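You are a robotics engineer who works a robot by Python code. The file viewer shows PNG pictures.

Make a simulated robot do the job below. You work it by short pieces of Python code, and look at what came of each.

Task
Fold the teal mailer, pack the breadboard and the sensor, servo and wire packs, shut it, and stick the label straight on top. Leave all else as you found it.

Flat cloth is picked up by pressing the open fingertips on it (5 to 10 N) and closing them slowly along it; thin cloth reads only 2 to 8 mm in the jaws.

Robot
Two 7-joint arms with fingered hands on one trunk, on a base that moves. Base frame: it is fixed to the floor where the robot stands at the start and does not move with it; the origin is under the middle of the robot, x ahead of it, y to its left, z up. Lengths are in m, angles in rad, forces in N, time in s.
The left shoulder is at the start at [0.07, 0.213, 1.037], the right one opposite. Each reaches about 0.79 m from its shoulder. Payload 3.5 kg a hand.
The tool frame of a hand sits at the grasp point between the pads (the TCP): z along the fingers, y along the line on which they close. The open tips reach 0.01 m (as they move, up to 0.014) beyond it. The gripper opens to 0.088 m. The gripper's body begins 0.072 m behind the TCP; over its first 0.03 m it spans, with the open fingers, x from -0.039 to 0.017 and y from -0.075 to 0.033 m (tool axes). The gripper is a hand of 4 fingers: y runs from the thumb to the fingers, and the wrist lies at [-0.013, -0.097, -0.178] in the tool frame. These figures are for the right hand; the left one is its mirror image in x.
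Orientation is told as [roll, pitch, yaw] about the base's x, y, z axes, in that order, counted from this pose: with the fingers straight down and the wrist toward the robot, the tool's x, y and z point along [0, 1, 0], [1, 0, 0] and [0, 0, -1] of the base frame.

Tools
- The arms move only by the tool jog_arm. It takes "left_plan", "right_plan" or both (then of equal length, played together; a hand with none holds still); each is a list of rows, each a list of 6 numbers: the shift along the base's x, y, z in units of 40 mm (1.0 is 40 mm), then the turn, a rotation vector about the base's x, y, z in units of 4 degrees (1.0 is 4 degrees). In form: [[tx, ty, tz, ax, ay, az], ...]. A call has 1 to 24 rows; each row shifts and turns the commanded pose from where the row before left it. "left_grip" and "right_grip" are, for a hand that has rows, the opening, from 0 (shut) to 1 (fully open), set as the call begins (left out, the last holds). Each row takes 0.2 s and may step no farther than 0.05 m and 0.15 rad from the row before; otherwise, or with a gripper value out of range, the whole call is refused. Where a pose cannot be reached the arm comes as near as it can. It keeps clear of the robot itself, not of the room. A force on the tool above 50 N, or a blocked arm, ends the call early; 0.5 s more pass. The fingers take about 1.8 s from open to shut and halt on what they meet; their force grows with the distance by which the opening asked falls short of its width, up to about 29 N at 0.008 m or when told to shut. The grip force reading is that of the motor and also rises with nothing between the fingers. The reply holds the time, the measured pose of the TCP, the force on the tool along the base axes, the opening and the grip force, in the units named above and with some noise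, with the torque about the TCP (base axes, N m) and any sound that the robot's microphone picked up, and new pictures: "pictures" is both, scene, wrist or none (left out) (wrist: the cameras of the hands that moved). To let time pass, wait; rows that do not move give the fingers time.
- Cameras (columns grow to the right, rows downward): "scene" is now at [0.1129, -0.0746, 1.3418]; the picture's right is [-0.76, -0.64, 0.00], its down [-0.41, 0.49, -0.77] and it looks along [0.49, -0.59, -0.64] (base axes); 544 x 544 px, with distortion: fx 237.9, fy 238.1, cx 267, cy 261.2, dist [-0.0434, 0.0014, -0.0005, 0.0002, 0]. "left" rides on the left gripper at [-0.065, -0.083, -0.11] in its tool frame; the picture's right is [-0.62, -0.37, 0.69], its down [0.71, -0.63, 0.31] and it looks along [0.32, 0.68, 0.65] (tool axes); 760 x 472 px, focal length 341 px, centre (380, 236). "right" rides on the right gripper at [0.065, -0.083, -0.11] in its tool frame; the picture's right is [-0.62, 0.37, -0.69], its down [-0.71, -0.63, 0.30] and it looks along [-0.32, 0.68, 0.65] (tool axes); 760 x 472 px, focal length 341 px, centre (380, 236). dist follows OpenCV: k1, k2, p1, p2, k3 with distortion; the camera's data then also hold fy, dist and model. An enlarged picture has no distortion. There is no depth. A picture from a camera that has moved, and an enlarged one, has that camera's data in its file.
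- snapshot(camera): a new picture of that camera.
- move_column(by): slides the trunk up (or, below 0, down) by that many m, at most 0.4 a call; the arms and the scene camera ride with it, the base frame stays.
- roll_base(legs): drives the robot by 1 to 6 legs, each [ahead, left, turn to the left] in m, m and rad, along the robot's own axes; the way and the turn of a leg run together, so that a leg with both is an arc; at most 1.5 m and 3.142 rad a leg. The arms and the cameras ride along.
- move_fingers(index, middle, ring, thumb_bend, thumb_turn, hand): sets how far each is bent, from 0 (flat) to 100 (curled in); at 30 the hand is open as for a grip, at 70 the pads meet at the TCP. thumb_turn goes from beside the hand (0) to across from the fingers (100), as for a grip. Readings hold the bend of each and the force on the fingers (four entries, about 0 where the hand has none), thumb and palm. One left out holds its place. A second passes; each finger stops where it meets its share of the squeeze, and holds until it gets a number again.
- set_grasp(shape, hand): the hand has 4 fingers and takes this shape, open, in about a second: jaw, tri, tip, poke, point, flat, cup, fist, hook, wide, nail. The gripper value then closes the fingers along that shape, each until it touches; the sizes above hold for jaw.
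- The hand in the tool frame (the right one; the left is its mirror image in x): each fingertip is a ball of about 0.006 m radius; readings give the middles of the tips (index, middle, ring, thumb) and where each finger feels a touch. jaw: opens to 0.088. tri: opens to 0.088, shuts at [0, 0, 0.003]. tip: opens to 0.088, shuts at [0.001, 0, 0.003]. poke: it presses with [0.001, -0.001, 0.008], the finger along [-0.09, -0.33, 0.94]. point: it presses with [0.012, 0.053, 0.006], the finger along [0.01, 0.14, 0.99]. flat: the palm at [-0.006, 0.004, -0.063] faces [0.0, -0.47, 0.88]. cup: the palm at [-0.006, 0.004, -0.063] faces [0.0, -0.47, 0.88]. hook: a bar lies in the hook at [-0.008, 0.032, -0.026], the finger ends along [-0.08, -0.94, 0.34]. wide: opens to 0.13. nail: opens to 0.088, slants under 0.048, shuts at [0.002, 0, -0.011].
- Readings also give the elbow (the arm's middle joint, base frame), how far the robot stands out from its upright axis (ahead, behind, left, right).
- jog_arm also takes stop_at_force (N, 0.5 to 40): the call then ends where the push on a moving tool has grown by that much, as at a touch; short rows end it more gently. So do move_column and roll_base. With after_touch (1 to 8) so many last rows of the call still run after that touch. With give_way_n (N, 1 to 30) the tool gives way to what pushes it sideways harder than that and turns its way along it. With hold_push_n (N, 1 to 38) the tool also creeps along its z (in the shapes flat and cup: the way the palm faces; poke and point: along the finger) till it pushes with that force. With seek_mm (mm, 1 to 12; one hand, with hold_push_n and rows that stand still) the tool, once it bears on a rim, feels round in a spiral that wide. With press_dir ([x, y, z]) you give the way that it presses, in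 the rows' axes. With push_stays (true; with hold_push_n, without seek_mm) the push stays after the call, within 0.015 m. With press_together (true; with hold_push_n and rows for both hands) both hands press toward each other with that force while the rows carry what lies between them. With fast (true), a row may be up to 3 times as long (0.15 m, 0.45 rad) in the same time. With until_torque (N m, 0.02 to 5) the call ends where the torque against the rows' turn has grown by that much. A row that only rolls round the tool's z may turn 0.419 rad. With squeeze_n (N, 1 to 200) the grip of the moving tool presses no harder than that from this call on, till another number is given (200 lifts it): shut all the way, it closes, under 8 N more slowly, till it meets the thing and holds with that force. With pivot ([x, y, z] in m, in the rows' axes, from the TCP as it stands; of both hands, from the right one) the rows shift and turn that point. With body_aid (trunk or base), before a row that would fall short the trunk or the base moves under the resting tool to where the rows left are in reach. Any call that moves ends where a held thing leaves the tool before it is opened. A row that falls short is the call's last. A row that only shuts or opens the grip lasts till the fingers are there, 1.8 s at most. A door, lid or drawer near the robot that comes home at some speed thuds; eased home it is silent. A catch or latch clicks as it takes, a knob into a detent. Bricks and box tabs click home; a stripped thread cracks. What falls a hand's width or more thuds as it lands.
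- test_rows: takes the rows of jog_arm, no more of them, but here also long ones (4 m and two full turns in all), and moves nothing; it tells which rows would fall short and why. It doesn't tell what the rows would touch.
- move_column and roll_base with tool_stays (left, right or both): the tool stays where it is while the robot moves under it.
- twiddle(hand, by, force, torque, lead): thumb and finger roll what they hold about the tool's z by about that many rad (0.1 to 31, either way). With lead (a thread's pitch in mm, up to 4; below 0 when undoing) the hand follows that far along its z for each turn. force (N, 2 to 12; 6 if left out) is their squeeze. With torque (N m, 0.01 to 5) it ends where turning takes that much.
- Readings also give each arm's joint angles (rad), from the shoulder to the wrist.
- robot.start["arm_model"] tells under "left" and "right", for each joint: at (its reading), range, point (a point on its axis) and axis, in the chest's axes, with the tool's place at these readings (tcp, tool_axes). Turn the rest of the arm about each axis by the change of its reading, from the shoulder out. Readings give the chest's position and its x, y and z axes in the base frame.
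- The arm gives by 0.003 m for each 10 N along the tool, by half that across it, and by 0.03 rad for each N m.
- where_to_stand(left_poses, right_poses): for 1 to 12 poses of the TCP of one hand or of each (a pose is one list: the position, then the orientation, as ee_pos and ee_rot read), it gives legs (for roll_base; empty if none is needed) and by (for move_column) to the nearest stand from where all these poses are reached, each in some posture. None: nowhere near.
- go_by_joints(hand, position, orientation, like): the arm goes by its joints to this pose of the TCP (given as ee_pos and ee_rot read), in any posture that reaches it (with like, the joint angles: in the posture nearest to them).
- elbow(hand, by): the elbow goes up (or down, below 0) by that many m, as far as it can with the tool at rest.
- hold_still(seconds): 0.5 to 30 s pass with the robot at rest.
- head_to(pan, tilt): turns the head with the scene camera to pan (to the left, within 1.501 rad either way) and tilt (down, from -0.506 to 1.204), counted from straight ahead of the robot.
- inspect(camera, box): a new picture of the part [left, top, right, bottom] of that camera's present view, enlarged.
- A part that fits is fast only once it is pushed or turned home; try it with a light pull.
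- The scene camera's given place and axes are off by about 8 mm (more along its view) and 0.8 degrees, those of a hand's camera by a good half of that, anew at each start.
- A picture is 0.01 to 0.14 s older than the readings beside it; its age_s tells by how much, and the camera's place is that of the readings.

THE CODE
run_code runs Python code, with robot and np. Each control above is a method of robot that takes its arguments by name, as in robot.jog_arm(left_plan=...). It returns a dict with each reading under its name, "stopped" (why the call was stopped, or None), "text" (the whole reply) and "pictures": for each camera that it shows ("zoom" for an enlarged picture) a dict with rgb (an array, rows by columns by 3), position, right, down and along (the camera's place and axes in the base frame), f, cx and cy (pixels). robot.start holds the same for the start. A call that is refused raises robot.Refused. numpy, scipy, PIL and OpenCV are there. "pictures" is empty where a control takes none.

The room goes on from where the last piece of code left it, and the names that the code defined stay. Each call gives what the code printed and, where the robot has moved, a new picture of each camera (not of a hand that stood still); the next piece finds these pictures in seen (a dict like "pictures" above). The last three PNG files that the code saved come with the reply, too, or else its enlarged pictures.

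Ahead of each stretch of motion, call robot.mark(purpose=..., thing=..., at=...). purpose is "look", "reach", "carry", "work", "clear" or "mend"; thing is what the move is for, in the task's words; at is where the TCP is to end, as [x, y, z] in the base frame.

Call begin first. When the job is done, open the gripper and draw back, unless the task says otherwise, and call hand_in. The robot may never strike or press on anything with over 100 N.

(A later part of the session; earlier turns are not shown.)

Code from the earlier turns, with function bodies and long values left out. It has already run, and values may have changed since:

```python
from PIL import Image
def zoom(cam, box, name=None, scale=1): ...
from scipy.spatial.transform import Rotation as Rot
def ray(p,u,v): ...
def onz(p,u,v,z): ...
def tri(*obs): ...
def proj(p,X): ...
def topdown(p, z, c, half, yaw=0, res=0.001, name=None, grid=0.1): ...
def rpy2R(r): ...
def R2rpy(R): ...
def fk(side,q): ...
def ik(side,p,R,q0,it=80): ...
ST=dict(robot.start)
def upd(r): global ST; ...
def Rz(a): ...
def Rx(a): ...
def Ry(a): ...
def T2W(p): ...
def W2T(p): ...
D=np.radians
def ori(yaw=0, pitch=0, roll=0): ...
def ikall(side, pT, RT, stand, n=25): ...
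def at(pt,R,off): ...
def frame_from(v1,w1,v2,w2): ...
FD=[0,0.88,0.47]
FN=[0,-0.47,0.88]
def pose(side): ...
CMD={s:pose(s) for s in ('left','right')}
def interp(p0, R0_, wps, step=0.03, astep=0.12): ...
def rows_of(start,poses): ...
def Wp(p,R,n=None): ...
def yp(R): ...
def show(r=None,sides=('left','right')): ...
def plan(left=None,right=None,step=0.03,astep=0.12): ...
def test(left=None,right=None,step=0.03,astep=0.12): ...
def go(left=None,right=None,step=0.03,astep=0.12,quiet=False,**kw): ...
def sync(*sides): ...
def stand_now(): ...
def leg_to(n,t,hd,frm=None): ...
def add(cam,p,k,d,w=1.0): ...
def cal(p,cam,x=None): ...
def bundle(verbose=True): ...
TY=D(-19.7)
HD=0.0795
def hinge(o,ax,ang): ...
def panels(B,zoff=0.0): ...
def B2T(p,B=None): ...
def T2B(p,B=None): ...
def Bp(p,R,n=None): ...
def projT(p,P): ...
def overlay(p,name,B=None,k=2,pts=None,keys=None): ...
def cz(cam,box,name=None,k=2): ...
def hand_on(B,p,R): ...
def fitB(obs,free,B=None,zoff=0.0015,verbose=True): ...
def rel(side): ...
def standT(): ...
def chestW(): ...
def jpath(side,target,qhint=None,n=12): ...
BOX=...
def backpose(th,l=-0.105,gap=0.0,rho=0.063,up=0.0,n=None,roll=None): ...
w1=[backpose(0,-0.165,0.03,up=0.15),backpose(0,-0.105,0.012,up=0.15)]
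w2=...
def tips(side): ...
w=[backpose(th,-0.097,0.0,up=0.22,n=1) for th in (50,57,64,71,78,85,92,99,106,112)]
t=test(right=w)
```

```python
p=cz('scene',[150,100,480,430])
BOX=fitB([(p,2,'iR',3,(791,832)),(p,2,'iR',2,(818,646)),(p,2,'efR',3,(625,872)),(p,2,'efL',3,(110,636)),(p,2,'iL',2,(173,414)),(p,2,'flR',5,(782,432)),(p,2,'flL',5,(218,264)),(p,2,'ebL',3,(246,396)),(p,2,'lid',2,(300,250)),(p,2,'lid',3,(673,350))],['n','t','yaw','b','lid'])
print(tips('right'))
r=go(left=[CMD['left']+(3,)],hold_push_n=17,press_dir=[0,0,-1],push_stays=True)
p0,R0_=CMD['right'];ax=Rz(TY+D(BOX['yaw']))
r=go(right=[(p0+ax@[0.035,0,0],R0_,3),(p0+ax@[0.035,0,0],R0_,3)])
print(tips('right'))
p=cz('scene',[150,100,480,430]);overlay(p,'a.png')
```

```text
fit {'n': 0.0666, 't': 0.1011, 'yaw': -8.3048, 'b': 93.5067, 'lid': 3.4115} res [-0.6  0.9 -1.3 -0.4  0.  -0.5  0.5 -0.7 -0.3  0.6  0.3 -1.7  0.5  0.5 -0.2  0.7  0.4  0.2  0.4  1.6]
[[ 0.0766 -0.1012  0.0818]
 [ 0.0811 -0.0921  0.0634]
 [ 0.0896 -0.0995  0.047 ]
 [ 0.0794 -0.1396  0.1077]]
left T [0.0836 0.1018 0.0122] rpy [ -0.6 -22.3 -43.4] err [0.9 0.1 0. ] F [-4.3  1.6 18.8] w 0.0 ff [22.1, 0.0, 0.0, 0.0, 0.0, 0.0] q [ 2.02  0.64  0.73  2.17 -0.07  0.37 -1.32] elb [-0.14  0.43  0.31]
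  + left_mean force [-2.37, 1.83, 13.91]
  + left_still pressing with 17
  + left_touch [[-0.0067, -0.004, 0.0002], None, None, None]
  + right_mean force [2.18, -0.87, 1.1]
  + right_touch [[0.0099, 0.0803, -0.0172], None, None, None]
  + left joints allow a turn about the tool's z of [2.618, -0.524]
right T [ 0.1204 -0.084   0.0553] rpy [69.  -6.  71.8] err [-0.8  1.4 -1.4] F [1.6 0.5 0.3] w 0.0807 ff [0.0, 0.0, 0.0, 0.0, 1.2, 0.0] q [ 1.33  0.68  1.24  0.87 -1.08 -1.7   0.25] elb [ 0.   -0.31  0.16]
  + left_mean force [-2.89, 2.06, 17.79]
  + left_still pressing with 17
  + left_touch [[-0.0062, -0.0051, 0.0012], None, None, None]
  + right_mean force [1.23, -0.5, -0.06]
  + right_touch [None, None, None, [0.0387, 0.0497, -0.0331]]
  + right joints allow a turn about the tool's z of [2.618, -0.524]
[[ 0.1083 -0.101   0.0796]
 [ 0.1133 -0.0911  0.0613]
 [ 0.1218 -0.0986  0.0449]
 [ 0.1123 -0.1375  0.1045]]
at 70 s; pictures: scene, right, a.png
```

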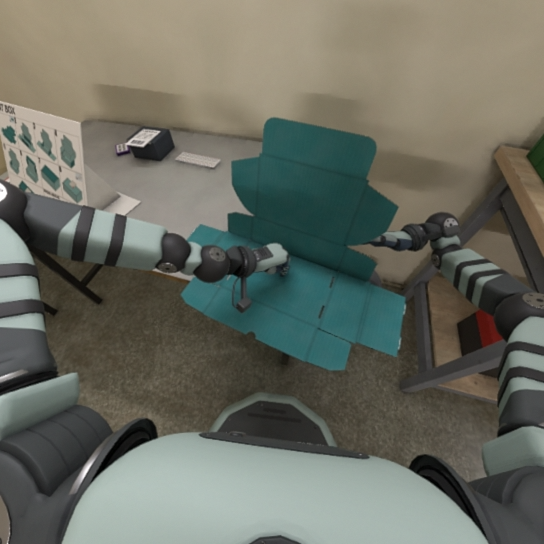

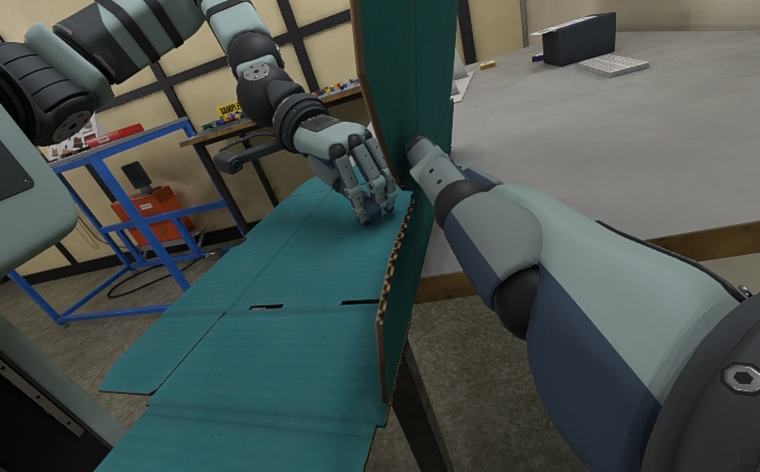

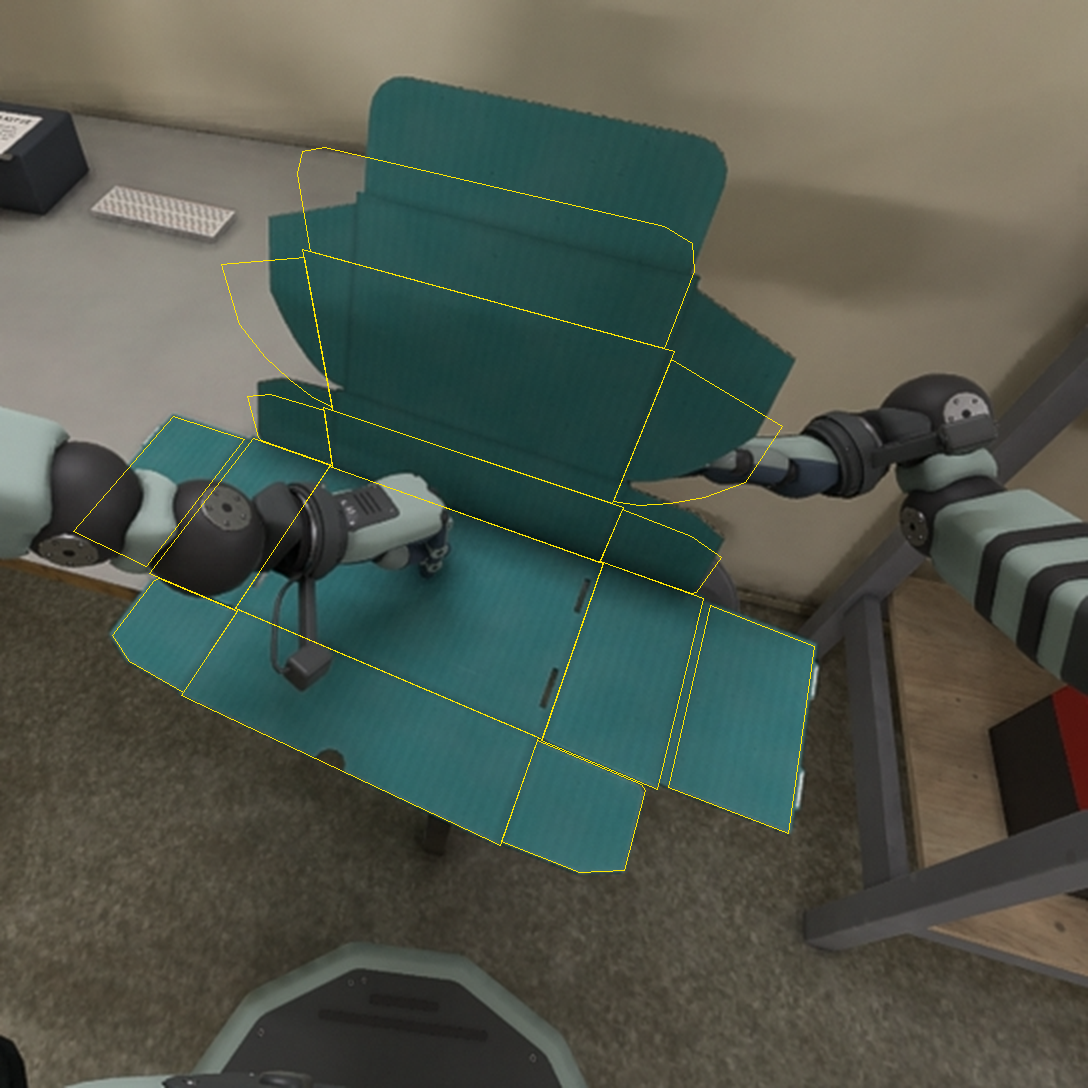

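```python
BOX=fitB([(p,2,'flR',5,(795,360)),(p,2,'flL',5,(269,217)),(p,2,'ebL',3,(258,382)),(p,2,'lid',2,(358,192)),(p,2,'lid',3,(699,276))],['b','lid','flR'])
w=[backpose(66,-0.097,0.0,up=0.22,n=2,roll=90),backpose(52,-0.097,0.0,up=0.22,n=2,roll=72)]
t=test(right=w)
r=go(right=w+[w[-1][:2]+(4,)])
print(tips('right'))
p=cz('scene',[150,100,480,430]);overlay(p,'a.png')
```

```text
fit {'b': 74.3345, 'lid': 2.5515, 'flR': 2.6823} res [-0.6 -0.2  1.3  0.8  0.   1.   0.4  0.8  0.1  0.9]
TEST {'right': 4} every row is in reach
right fingertips at the last pose, as now bent (base frame): [[0.34, -1.043, 0.841], [0.338, -1.031, 0.824], [0.331, -1.036, 0.805], [0.338, -1.083, 0.86]]
Traceback (most recent call last):
  File "code38", line 5, in <module>
    r=go(right=w+[w[-1][:2]+(4,)])
  File "code13", line 67, in go
    r=upd(robot.jog_arm(**k))
          ~~~~~~~~~~~~~^^^^^
Refused: row 1 steps farther than a row can; nothing moved
at 70 s; pictures: scene
```

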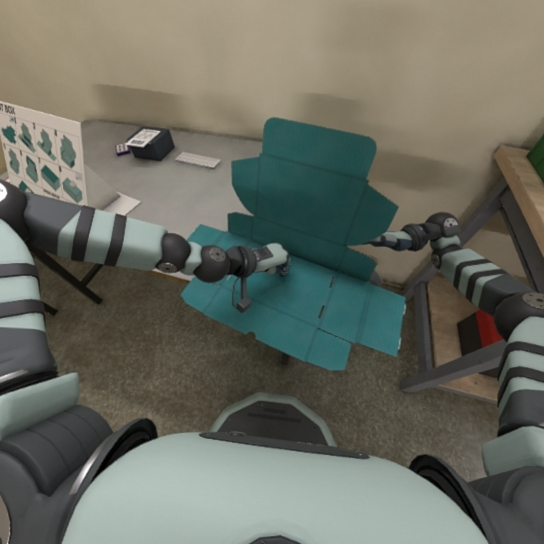

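```python
def interp(p0,R0_,wps,step=0.03,astep=0.12):
    out=[]
    for w in wps:
        p,R=np.array(w[0],float),w[1]
        rv=Rot.from_matrix(R@R0_.T).as_rotvec();d=np.linalg.norm(p-p0);a=np.linalg.norm(rv)
        n=max(w[2],int(np.ceil(max(d/0.049,a/0.149)))) if len(w)>2 else max(1,int(np.ceil(max(d/step,a/astep))))
        for i in range(1,n+1): out.append((p0+(p-p0)*i/n,Rot.from_rotvec(rv*i/n).as_matrix()@R0_))
        p0,R0_=p,R
    return out
w=[backpose(62,-0.097,0.0,up=0.22,n=3,roll=88),backpose(50,-0.097,0.0,up=0.22,n=2,roll=72)]
r=go(right=w+[w[-1][:2]+(4,)])
print(tips('right'))
p=cz('scene',[150,100,480,430]);overlay(p,'a.png')
```

```text
right T [ 0.1311 -0.0886  0.0628] rpy [107.7   4.9  66.7] err [-2.2 -1.1 -1.5] F [ 0.6  0.4 -1. ] w 0.0807 ff [0.1, 0.1, 0.0, 0.1, 0.5, 0.0] q [ 1.01  0.68  1.75  0.87 -0.48 -1.76  0.35] elb [-0.02 -0.31  0.1 ]
  + left_mean force [-2.53, 1.86, 17.39]
  + left_still pressing with 17
  + left_touch [[-0.0071, -0.0044, 0.0012], None, None, None]
  + right_mean force [0.4, -0.28, -0.42]
  + right_touch [None, None, None, [0.0394, 0.0497, -0.0337]]
  + right joints allow a turn about the tool's z of [1.222, -0.698]
[[ 0.1327 -0.1066  0.0586]
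 [ 0.1256 -0.0971  0.0413]
 [ 0.1212 -0.1054  0.0237]
 [ 0.1499 -0.1431  0.0776]]
at 72 s; pictures: scene, right, a.png
```

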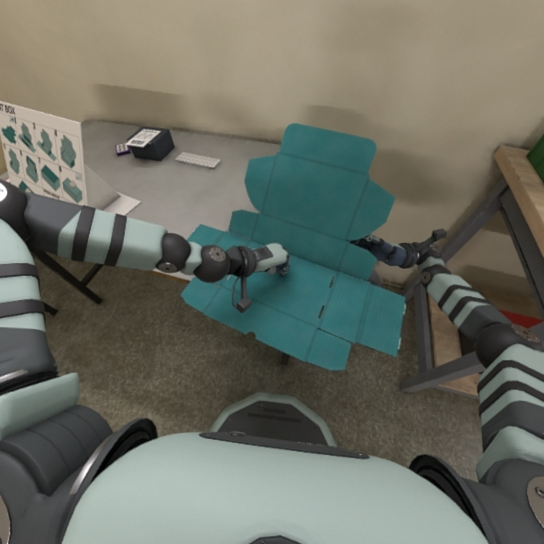

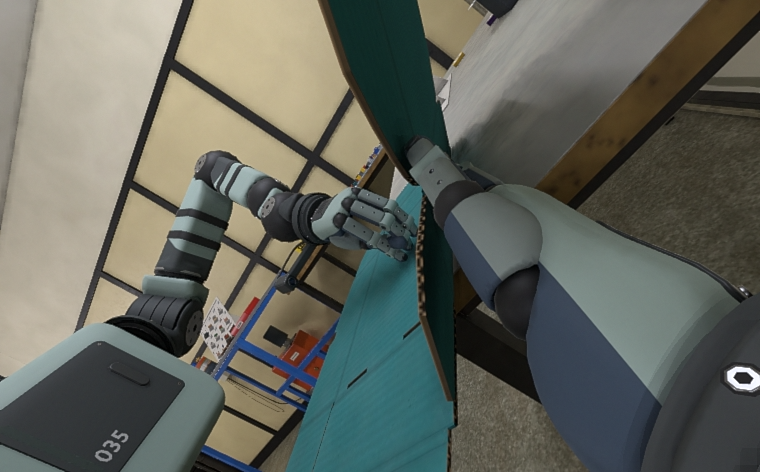

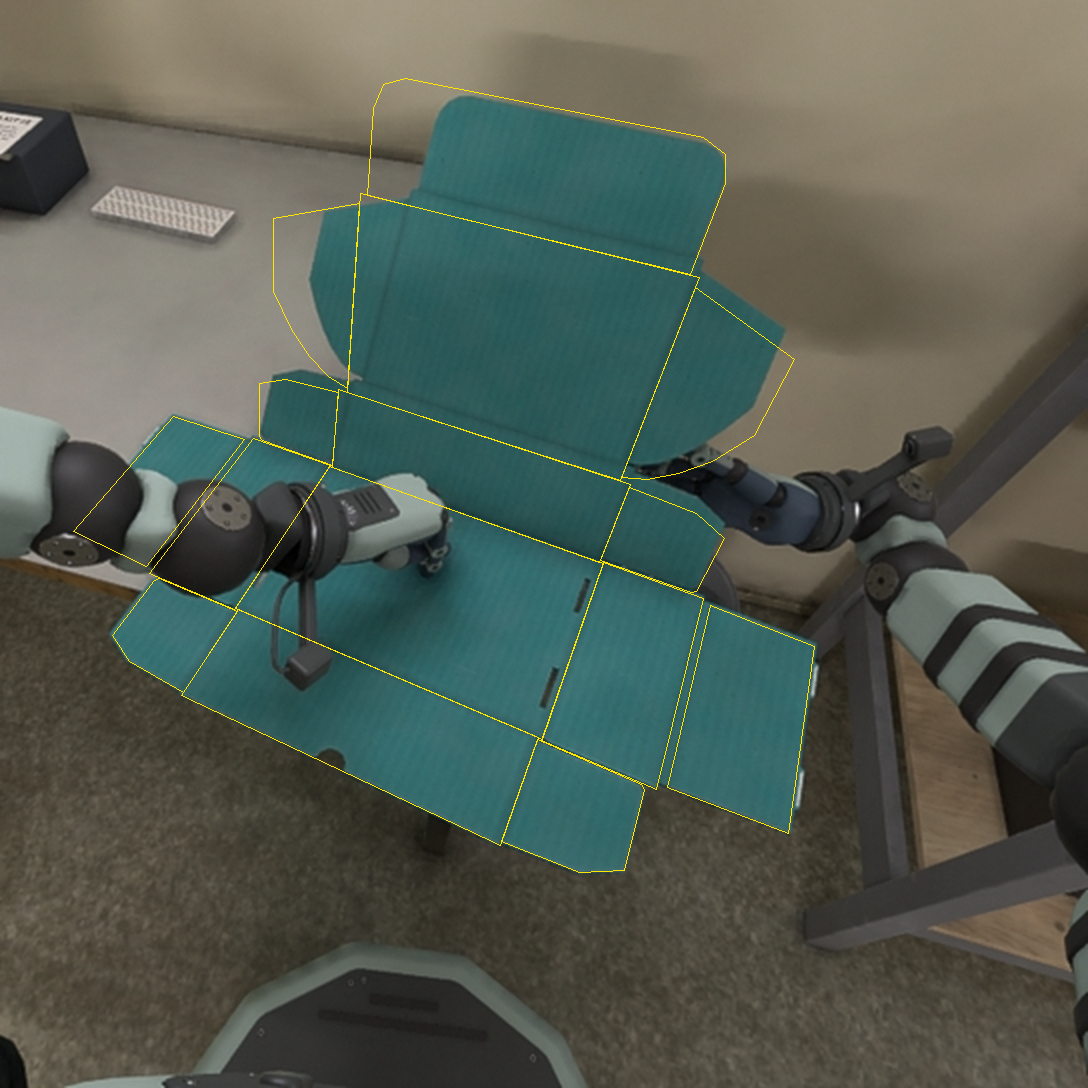

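```python
BOX=fitB([(p,2,'flR',5,(785,331)),(p,2,'flL',5,(324,210)),(p,2,'ebL',3,(273,376)),(p,2,'lid',2,(412,190)),(p,2,'lid',3,(703,258))],['b','lid'])
TIPS=np.array([[0.0102,0.0817,-0.0237],[-0.0087,0.0901,-0.0162],[-0.0277,0.0813,-0.0194],[0.039,0.0525,-0.0388]])
def backpose2(th,roll,l=-0.092,rho=0.07,up=0.22,gap=0,n=1):
    t=D(th);rad=np.array([np.cos(t),0,np.sin(t)]);nin=np.array([-np.sin(t),0,np.cos(t)])
    t2=D(roll);nh=np.array([-np.sin(t2),0,np.cos(t2)])
    R=frame_from(FD,np.array([0,1,0])+up*nh,FN,nh)
    tcp=at(np.array([HD,l,0.0015])+rho*rad,R,TIPS[1])
    d=((tcp+TIPS@R.T)-[HD,0,0.0015])@nin
    return Bp(tcp-(d.max()+0.006+gap)*nin,R,n)
hold=np.array([-0.036,0.015,0.0]);Rhold=ori(-42,24)
p0,R0_=CMD['left']
wl=[(p0+[0,0,0.012],R0_,1),Bp(hold+[0,0,0.024],Rhold,2),Bp(hold+[0,0,0.0125],Rhold,2)]
w=[backpose2(th,ro) for th,ro in ((60,70),(68,70),(76,74),(84,80),(92,86),(100,92),(108,98),(115,102),(122,106),(127,108),(130,110))]
t1=test(left=wl);t2=test(right=w)
if 'every row' in t1['text'] and 'every row' in t2['text']:
    go(left=wl,quiet=True)
    r=go(left=[Bp(hold+[0,0,0.0105],Rhold,4)],hold_push_n=17,press_dir=[0,0,-1],push_stays=True)
    r=go(right=w+[w[-1][:2]+(3,)])
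    print(tips('right'))
    BOX['b']=130
    p=cz('scene',[150,100,480,430]);overlay(p,'a.png')
    pr=cal(robot.snapshot(camera='right')['pictures']['right'],'right');overlay(pr,'b.png',k=1.5)
```

```text
fit {'b': 50.6747, 'lid': 1.3113} res [-0.2 -0.   0.   1.3 -0.4  0.7 -0.9 -0.2 -0.1  1. ]
TEST {'left': 5} every row is in reach
left fingertips at the last pose, as now bent (base frame): [[0.24, -0.853, 0.78], [0.253, -0.851, 0.78], [0.268, -0.852, 0.783], [0.25, -0.867, 0.793]]
TEST {'right': 11} every row is in reach
right fingertips at the last pose, as now bent (base frame): [[0.257, -0.995, 0.858], [0.265, -0.99, 0.84], [0.269, -1.0, 0.823], [0.241, -1.029, 0.884]]
left T [0.0334 0.1215 0.0126] rpy [  0.3 -24.1 -50.3] err [0.2 0.3 2.1] F [-0.   2.4 19.5] w 0.0 ff [24.8, 0.0, 0.0, 0.0, 0.0, 0.1] q [ 2.05  0.82  0.63  2.31 -0.15  0.27 -1.56] elb [-0.18  0.47  0.3 ]
  + left_still pressing with 17
  + left_touch [[-0.0075, -0.0049, 0.0015], None, None, None]
  + right_touch [None, None, None, [0.0405, 0.0488, -0.0334]]
  + left joints allow a turn about the tool's z of [2.443, -0.698]
right T [ 0.0446 -0.0708  0.0559] rpy [70.8 -6.1 66.9] err [ 0.2  1.1 -1.3] F [2.7 0.8 3.3] w 0.0807 ff [0.0, 2.8, 0.0, 0.1, 0.0, 0.1] q [ 1.87  0.81  0.43  1.56 -0.89 -1.14 -0.23] elb [-0.02 -0.35  0.26]
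  + left_mean force [0.23, 1.63, 17.18]
  + left_still pressing with 17
  + left_touch [[-0.0067, -0.0039, 0.0025], None, None, None]
  + right_mean force [2.51, 0.18, 2.4]
  + right_touch [None, [-0.0083, 0.0886, -0.013], None, None]
  + right joints allow a turn about the tool's z of [2.967, -0.698]
[[ 0.0392 -0.1027  0.0805]
 [ 0.0434 -0.0918  0.0617]
 [ 0.0536 -0.0984  0.0459]
 [ 0.039  -0.1383  0.1064]]
at 78 s; pictures: scene, right, left, a.png, b.png
```

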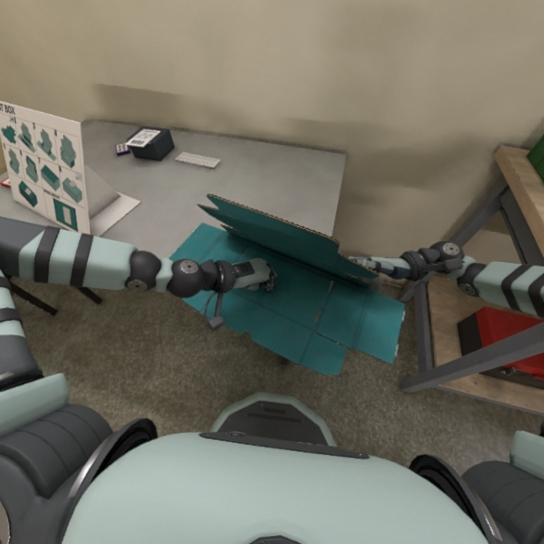

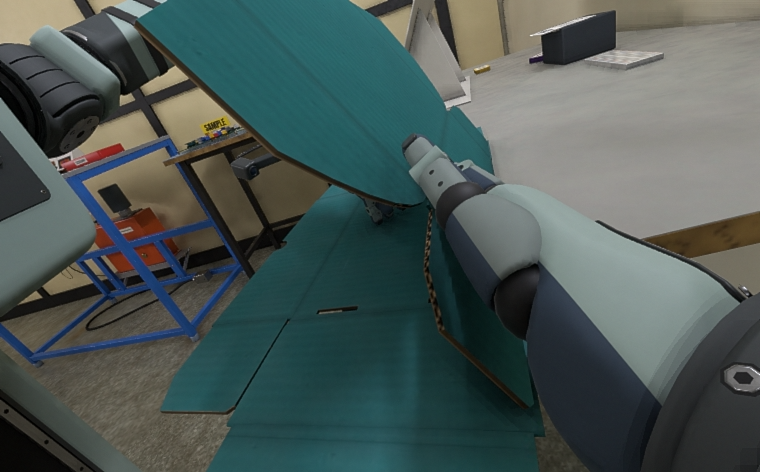

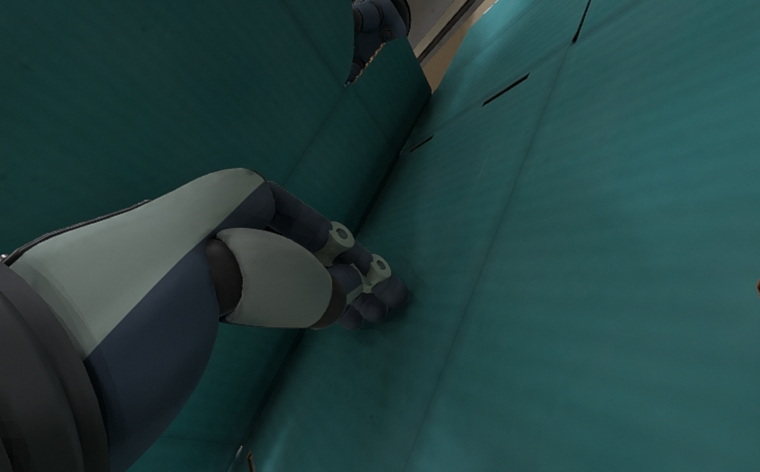

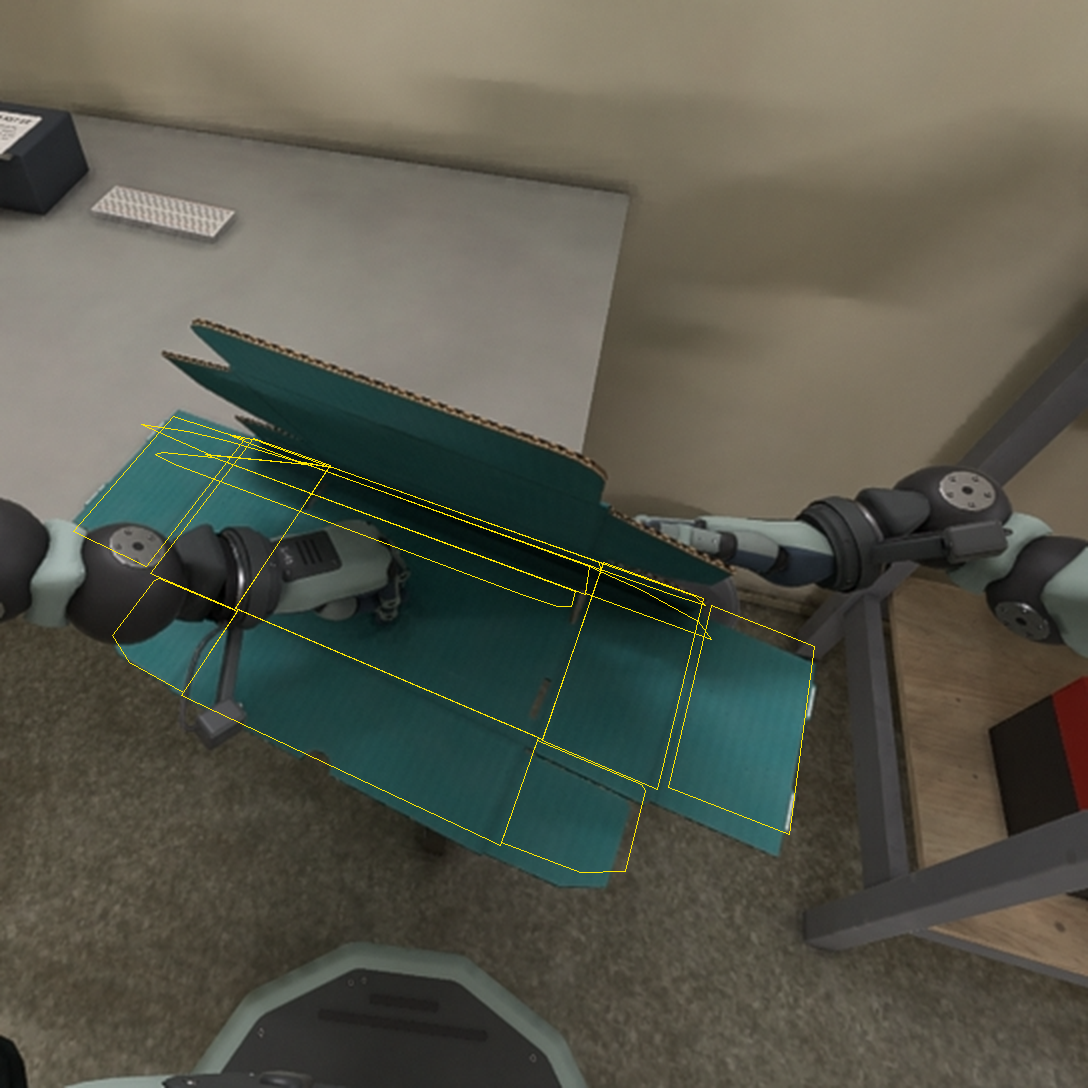

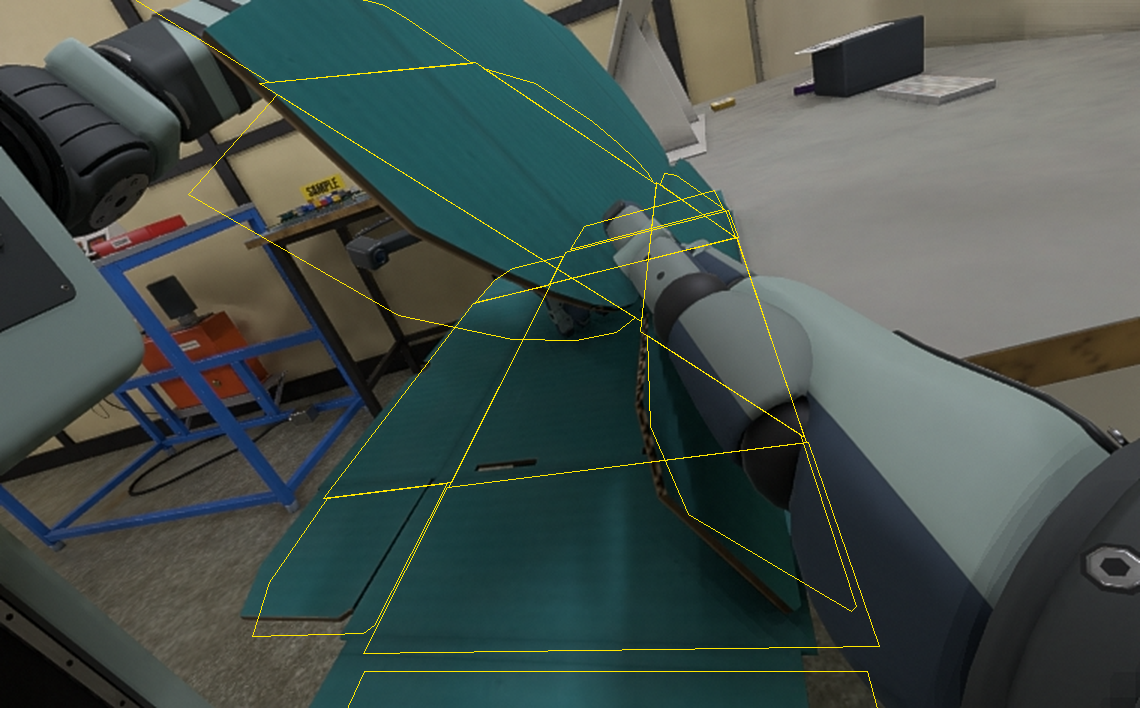

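```python
BOX=fitB([(p,2,'iR',3,(778,855)),(p,2,'iR',2,(813,662)),(p,2,'efR',3,(605,885)),(p,2,'iL',2,(178,410)),(p,2,'flR',5,(733,575)),(p,2,'flL',5,(163,353)),(p,2,'ebL',3,(236,418)),(pr,1.5,'flR',5,(207,33)),(pr,1.5,'flR',4,(415,230)),(pr,1.5,'ebR',3,(660,494)),(pr,1.5,'efR',3,(243,615))],['n','t','yaw','b','lid'])
print(tips('right'),tips('left'))
```

```text
fit {'n': 0.0624, 't': 0.105, 'yaw': -10.7607, 'b': 118.8815, 'lid': -2.2052} res [-1.4 -0.4 -0.4  0.9 -0.1 -0.5 -0.3  0.  -1.5 -0.8 -0.1  0.2 -1.2  1.  -0.1 -0.4 -1.3 -0.1  1.9  1.5 -0.8 -1.2]
[[ 0.0484 -0.104   0.0805]
 [ 0.0521 -0.0928  0.0617]
 [ 0.0626 -0.099   0.0459]
 [ 0.0497 -0.1395  0.1064]] [[-0.0394  0.0118  0.01  ]
 [-0.0292  0.0208  0.0112]
 [-0.0152  0.0275  0.0131]
 [-0.0232  0.0056  0.0234]]
at 78 s; pictures: none, as the robot has not moved
```

```python
w=[backpose2(th,ro,l=-0.088,gap=-0.0035) for th,ro in ((124,112),(129,114),(133,116))]
r=go(right=w+[w[-1][:2]+(1,)])
p1=cz('scene',[150,100,480,430],'b.png');pr1=cal(robot.snapshot(camera='right')['pictures']['right'],'right');Image.fromarray(pr1['rgb']).resize((1140,708)).save('c.png')
robot.mark(purpose='clear',thing='teal mailer, back wall',at=backpose2(80,90,gap=0.01)[0].tolist())
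w=[backpose2(th,ro,l=l,gap=g) for th,ro,l,g in ((120,110,-0.09,0),(105,102,-0.092,0),(92,95,-0.095,0.002),(80,90,-0.1,0.006))]
r=go(right=w+[w[-1][:2]+(2,)])
BOX['b']=88;BOX['lid']=0;BOX['flR']=0
p=cz('scene',[150,100,480,430]);overlay(p,'a.png')
```

```text
right T [ 0.029  -0.0628  0.0468] rpy [65.3 -7.  64.3] err [ 0.9 -0.8 -1.2] F [2.9 0.2 0.7] w 0.0807 ff [0.0, 0.3, 2.4, 0.0, 0.0, 0.0] q [ 2.03  0.74  0.2   1.72 -0.9  -0.96 -0.4 ] elb [-0.02 -0.34  0.29]
  + left_still pressing with 17
  + left_touch [[-0.007, -0.004, 0.0018], None, None, None]
  + right_touch [None, None, [-0.0281, 0.0811, -0.0166], None]
  + right joints allow a turn about the tool's z of [3.316, -0.698]
right T [ 0.0916 -0.0848  0.0763] rpy [90.2 -0.1 63.2] err [ 0.8  1.3 -0.8] F [ 1.1 -1.2 -0.3] w 0.0 ff [1.0, 0.1, 0.0, 0.1, 0.0, 0.0] q [ 1.32  0.88  1.2   1.23 -0.9  -1.46  0.32] elb [-0.03 -0.36  0.16]
  + left_mean force [0.29, 1.59, 17.91]
  + left_still pressing with 17
  + left_touch [[-0.0069, -0.0038, 0.003], None, None, None]
  + right_mean force [0.58, -0.42, -0.37]
  + right_touch [[0.0102, 0.0795, -0.0158], None, None, None]
  + right joints allow a turn about the tool's z of [2.269, -1.047]
at 81 s; pictures: scene, right, b.png, c.png, a.png
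```

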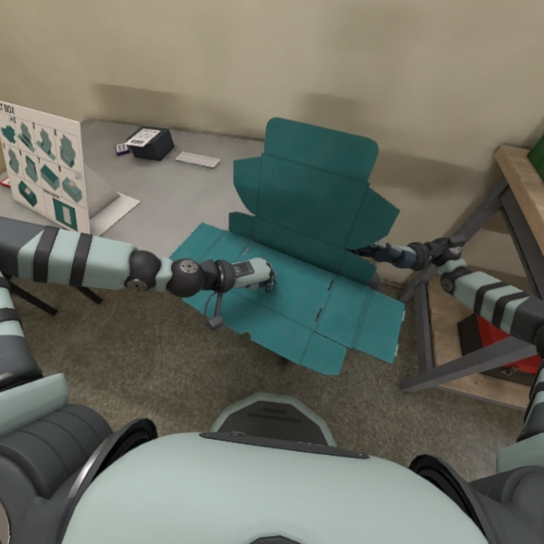

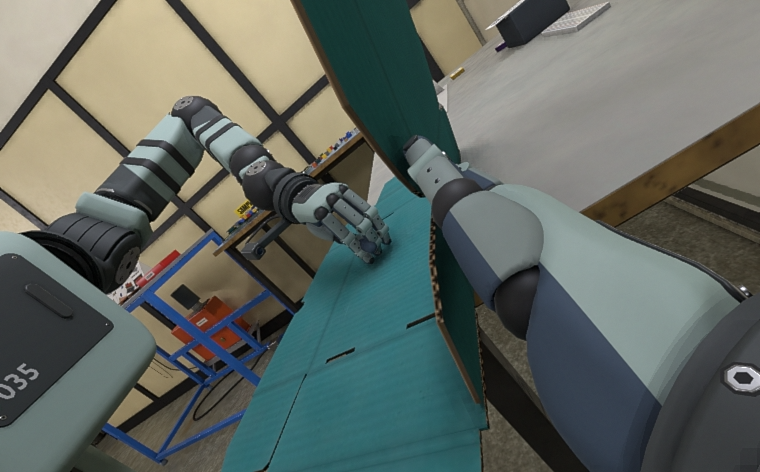

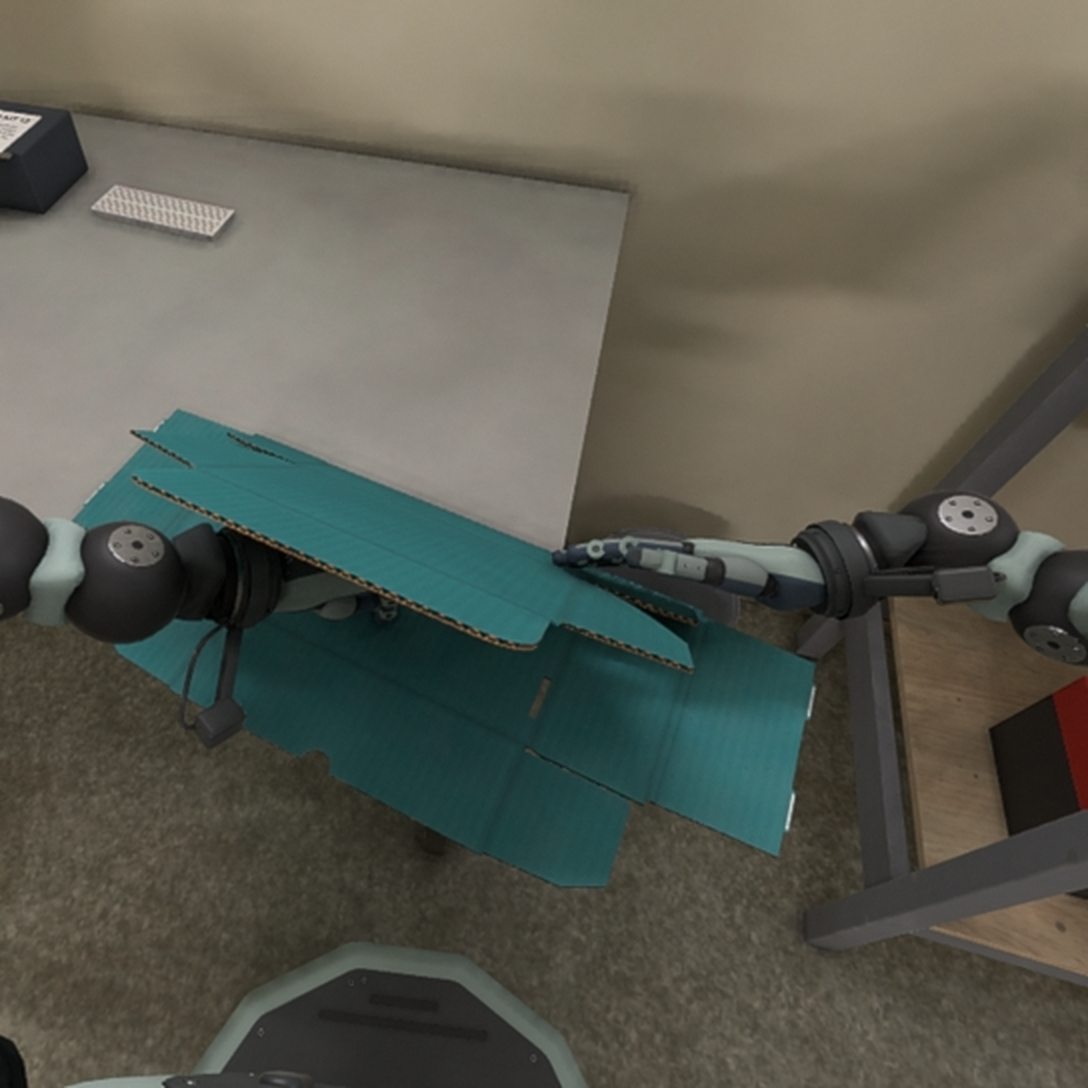

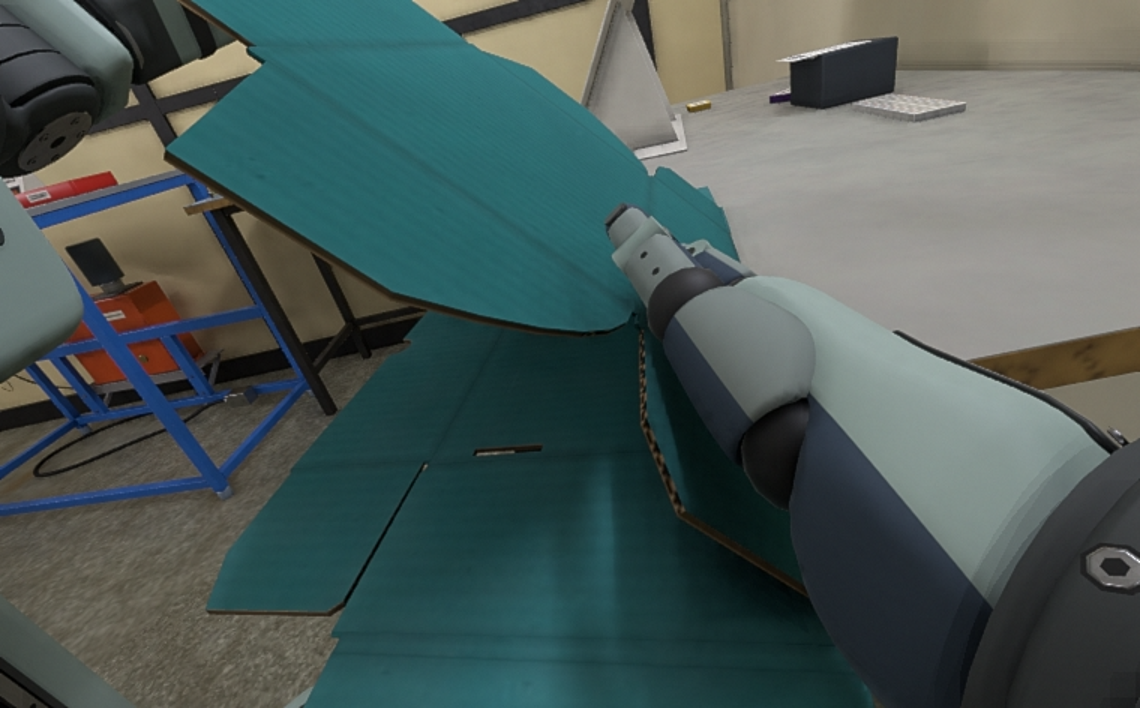

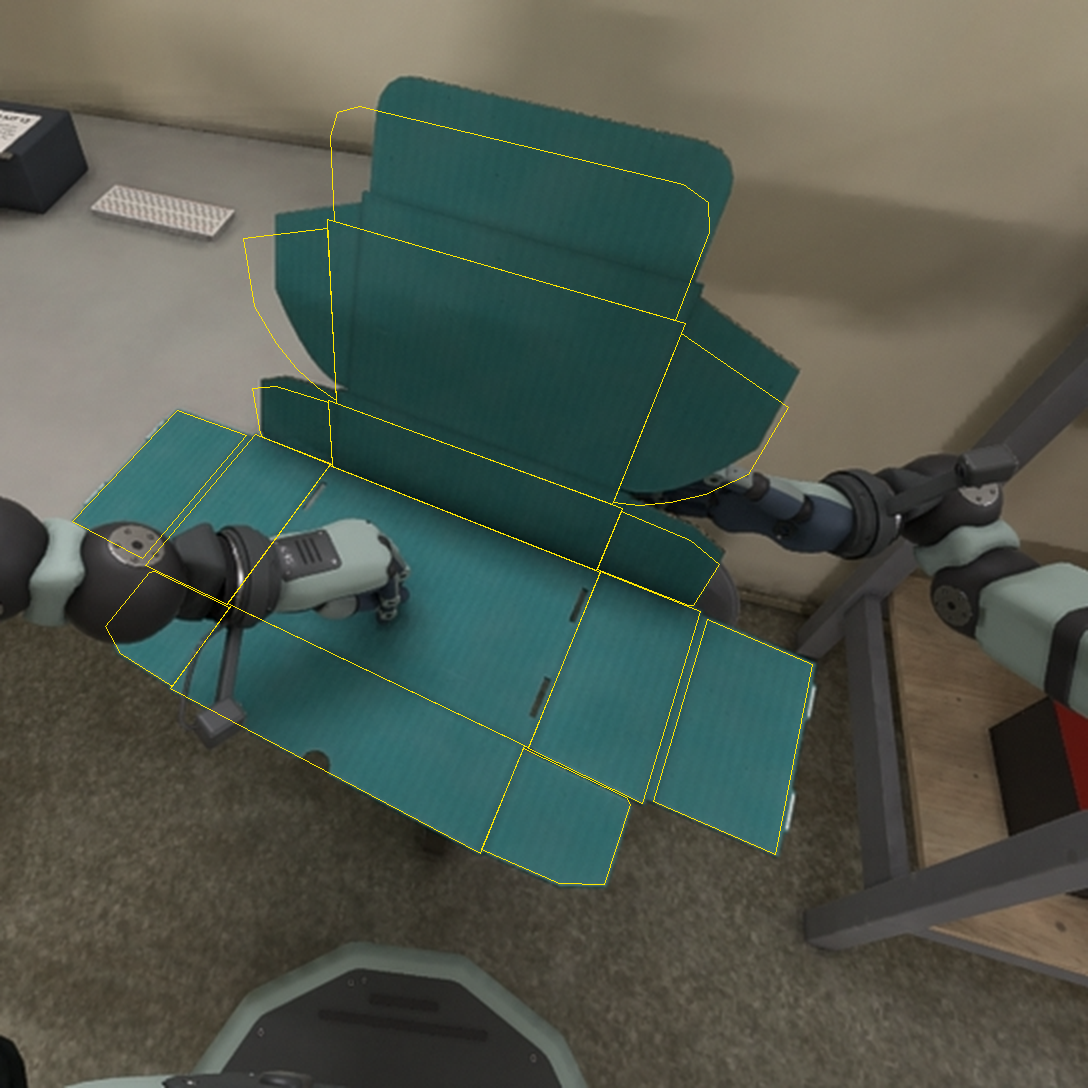

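```python
fitB([(p1,2,'flL',5,(132,432)),(p1,2,'flR',5,(692,670)),(p1,2,'ebL',3,(228,435)),(pr1,1.5,'flR',5,(167,152)),(pr1,1.5,'flR',4,(393,295)),(pr1,1.5,'ebR',3,(683,513))],['b','lid'])
BOX=fitB([(p,2,'flR',5,(799,370)),(p,2,'flL',5,(276,213)),(p,2,'ebL',3,(261,379)),(p,2,'lid',2,(363,191)),(p,2,'lid',3,(703,285))],['b','lid'])
robot.mark(purpose='work',thing='teal mailer, back wall',at=backpose2(175,155)[0].tolist())
w=[backpose2(th,ro,l=l,gap=-0.0035,up=u,rho=0.068) for th,ro,l,u in ((82,88,-0.088,0.25),(90,90,-0.078,0.28),(98,94,-0.07,0.3),(106,99,-0.063,0.32),(114,104,-0.06,0.34),(122,110,-0.06,0.36),(129,116,-0.06,0.38),(135,121,-0.06,0.4))]
w3=[backpose2(th,th-17,l=-0.06,gap=-0.0035,up=0.4,rho=0.068) for th in range(140,176,5)]
t=test(right=w+w3)
if 'every row' in t['text']:
    r=go(right=w)
    for i in range(3):
        r=upd(robot.hold_still(seconds=1.5));print(r['right_mean force'],r['right_finger forces'])
    BOX['b']=135;BOX['lid']=0
    p=cz('scene',[150,100,480,430]);overlay(p,'a.png')
```

```text
fit {'b': 133.2929, 'lid': 1.1118} res [-0.4  1.7 -1.6 -0.  -0.5  0.3 -1.6 -0.2 -0.8 -2.   0.9  2. ]
fit {'b': 73.7615, 'lid': 2.6718} res [-1.5 -0.6  0.6  1.1  0.   0.7  0.2  0.4 -0.9 -0. ]
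TEST {'right': 16} every row is in reach
right fingertips at the last pose, as now bent (base frame): [[0.23, -0.941, 0.801], [0.248, -0.942, 0.792], [0.26, -0.958, 0.786], [0.197, -0.963, 0.824]]
right T [ 0.0436 -0.0412  0.047 ] rpy [59.4 -3.9 73.1] err [ 0.7  0.6 -0.2] F [ 2.4 -1.1  1.6] w 0.0802 ff [0.0, 1.0, 2.1, 0.0, 0.1, 0.0] q [ 2.01  0.56  0.21  1.58 -0.98 -1.01 -0.31] elb [ 0.   -0.29  0.3 ]
  + left_still pressing with 17
  + left_touch [[-0.0067, -0.0053, 0.002], None, None, None]
  + right_touch [None, [-0.0094, 0.0889, -0.0118], [-0.0282, 0.082, -0.0164], None]
  + right joints allow a turn about the tool's z of [3.142, -0.524]
[2.26, -1.46, 1.99] [0.0, 0.1, 4.0, 0.0, 0.0, 0.0]
[1.59, -1.29, 1.8] [0.0, 1.0, 1.3, 0.0, 0.1, 0.0]
[2.49, -1.21, 1.64] [0.0, 1.1, 2.0, 0.0, 0.1, 0.0]
at 87 s; pictures: scene, right, a.png
```

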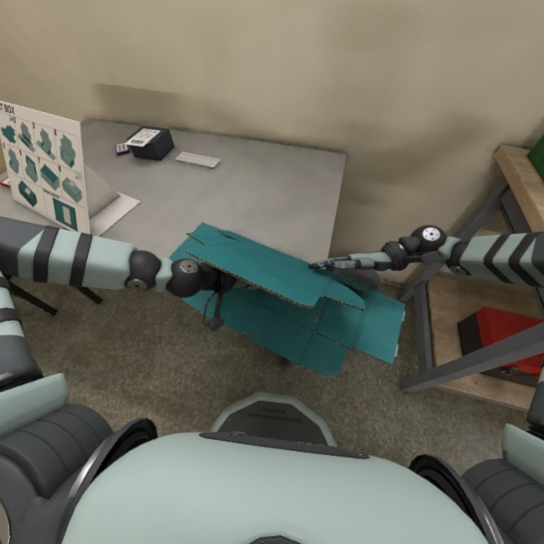

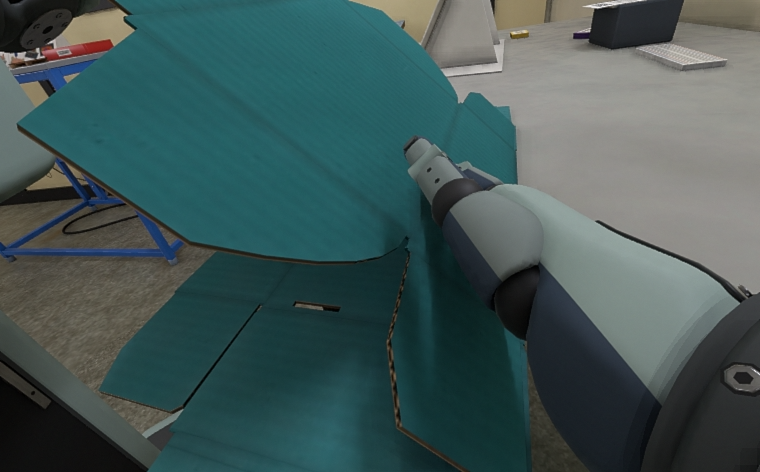

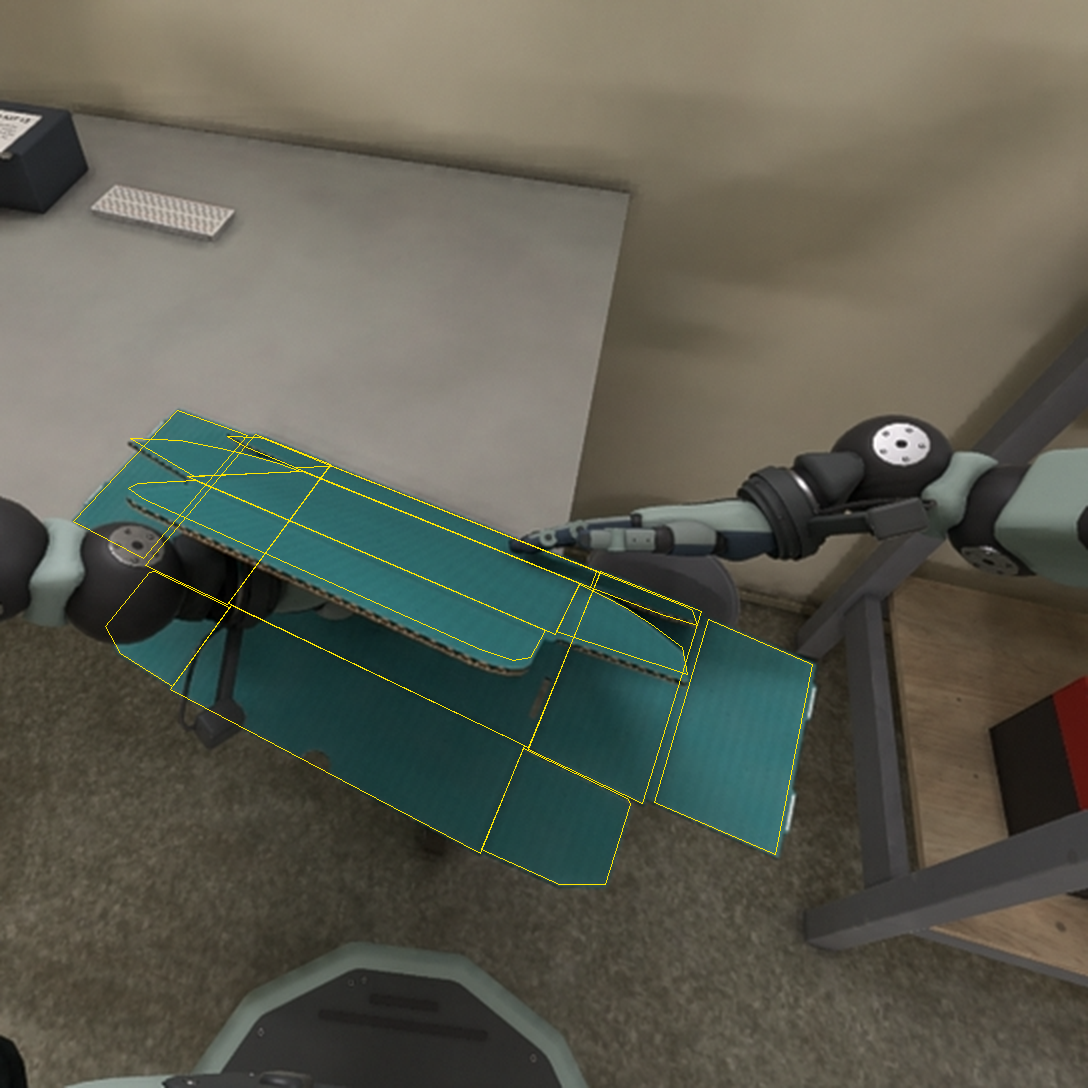

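```python
p0,R0_=CMD['left']
wl=[(p0+[0,0,0.008],R0_,1),Bp([-0.07,0.09,0.024],Rhold,2),Bp([-0.07,0.27,0.04],ori(-50,20),4),Bp([-0.07,0.27,0.04],ori(-50,20),3)]
bp=lambda th,n=1:backpose2(th,th-15,l=-0.06,gap=-0.0035,up=0.4,rho=0.068,n=n)
wr=[CMD['right']+(3,),bp(138,1),bp(141,1),bp(145,1),bp(149,1),bp(153,1),bp(157,1),bp(160,1)]
t=test(wl,wr)
if 'every row' in t['text']:
    r=go(wl,wr)
    BOX['b']=160
    p=cz('scene',[150,100,480,430]);overlay(p,'a.png')
```

```text
TEST {'left': 10, 'right': 10} every row is in reach
left fingertips at the last pose, as now bent (base frame): [[0.34, -0.608, 0.806], [0.353, -0.609, 0.807], [0.368, -0.613, 0.81], [0.347, -0.625, 0.819]]
right fingertips at the last pose, as now bent (base frame): [[0.236, -0.945, 0.821], [0.252, -0.944, 0.807], [0.264, -0.96, 0.8], [0.209, -0.97, 0.847]]
left T [0.0406 0.3839 0.0274] rpy [  0.  -19.3 -61. ] err [ -3.4   0.6 -12.6] F [-0.5  0.   0. ] w 0.0 ff [0.0, 0.1, 0.1, 0.0, 0.0, 0.0] q [ 2.44  1.18  0.3   1.7   0.14 -0.83 -1.89] elb [-0.29  0.51  0.3 ]
right T [ 0.0327 -0.0389  0.0182] rpy [35.2 -7.8 75. ] err [2.4 0.4 4.8] F [ 3.2 -3.2 13.2] w 0.0003 ff [4.9, 5.1, 2.3, 0.0, 0.0, 0.0] q [ 2.25  0.36 -0.09  1.89 -0.9  -0.62 -0.83] elb [-0.01 -0.25  0.37]
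  + right_touch [[0.011, 0.0829, -0.021], [-0.0072, 0.0928, -0.0179], [-0.0293, 0.0831, -0.018], None]
  + left joints allow a turn about the tool's z of [2.269, -5.585]
  + right joints allow a turn about the tool's z of [1.92, -1.047]
at 90 s; pictures: scene, right, left, a.png
```

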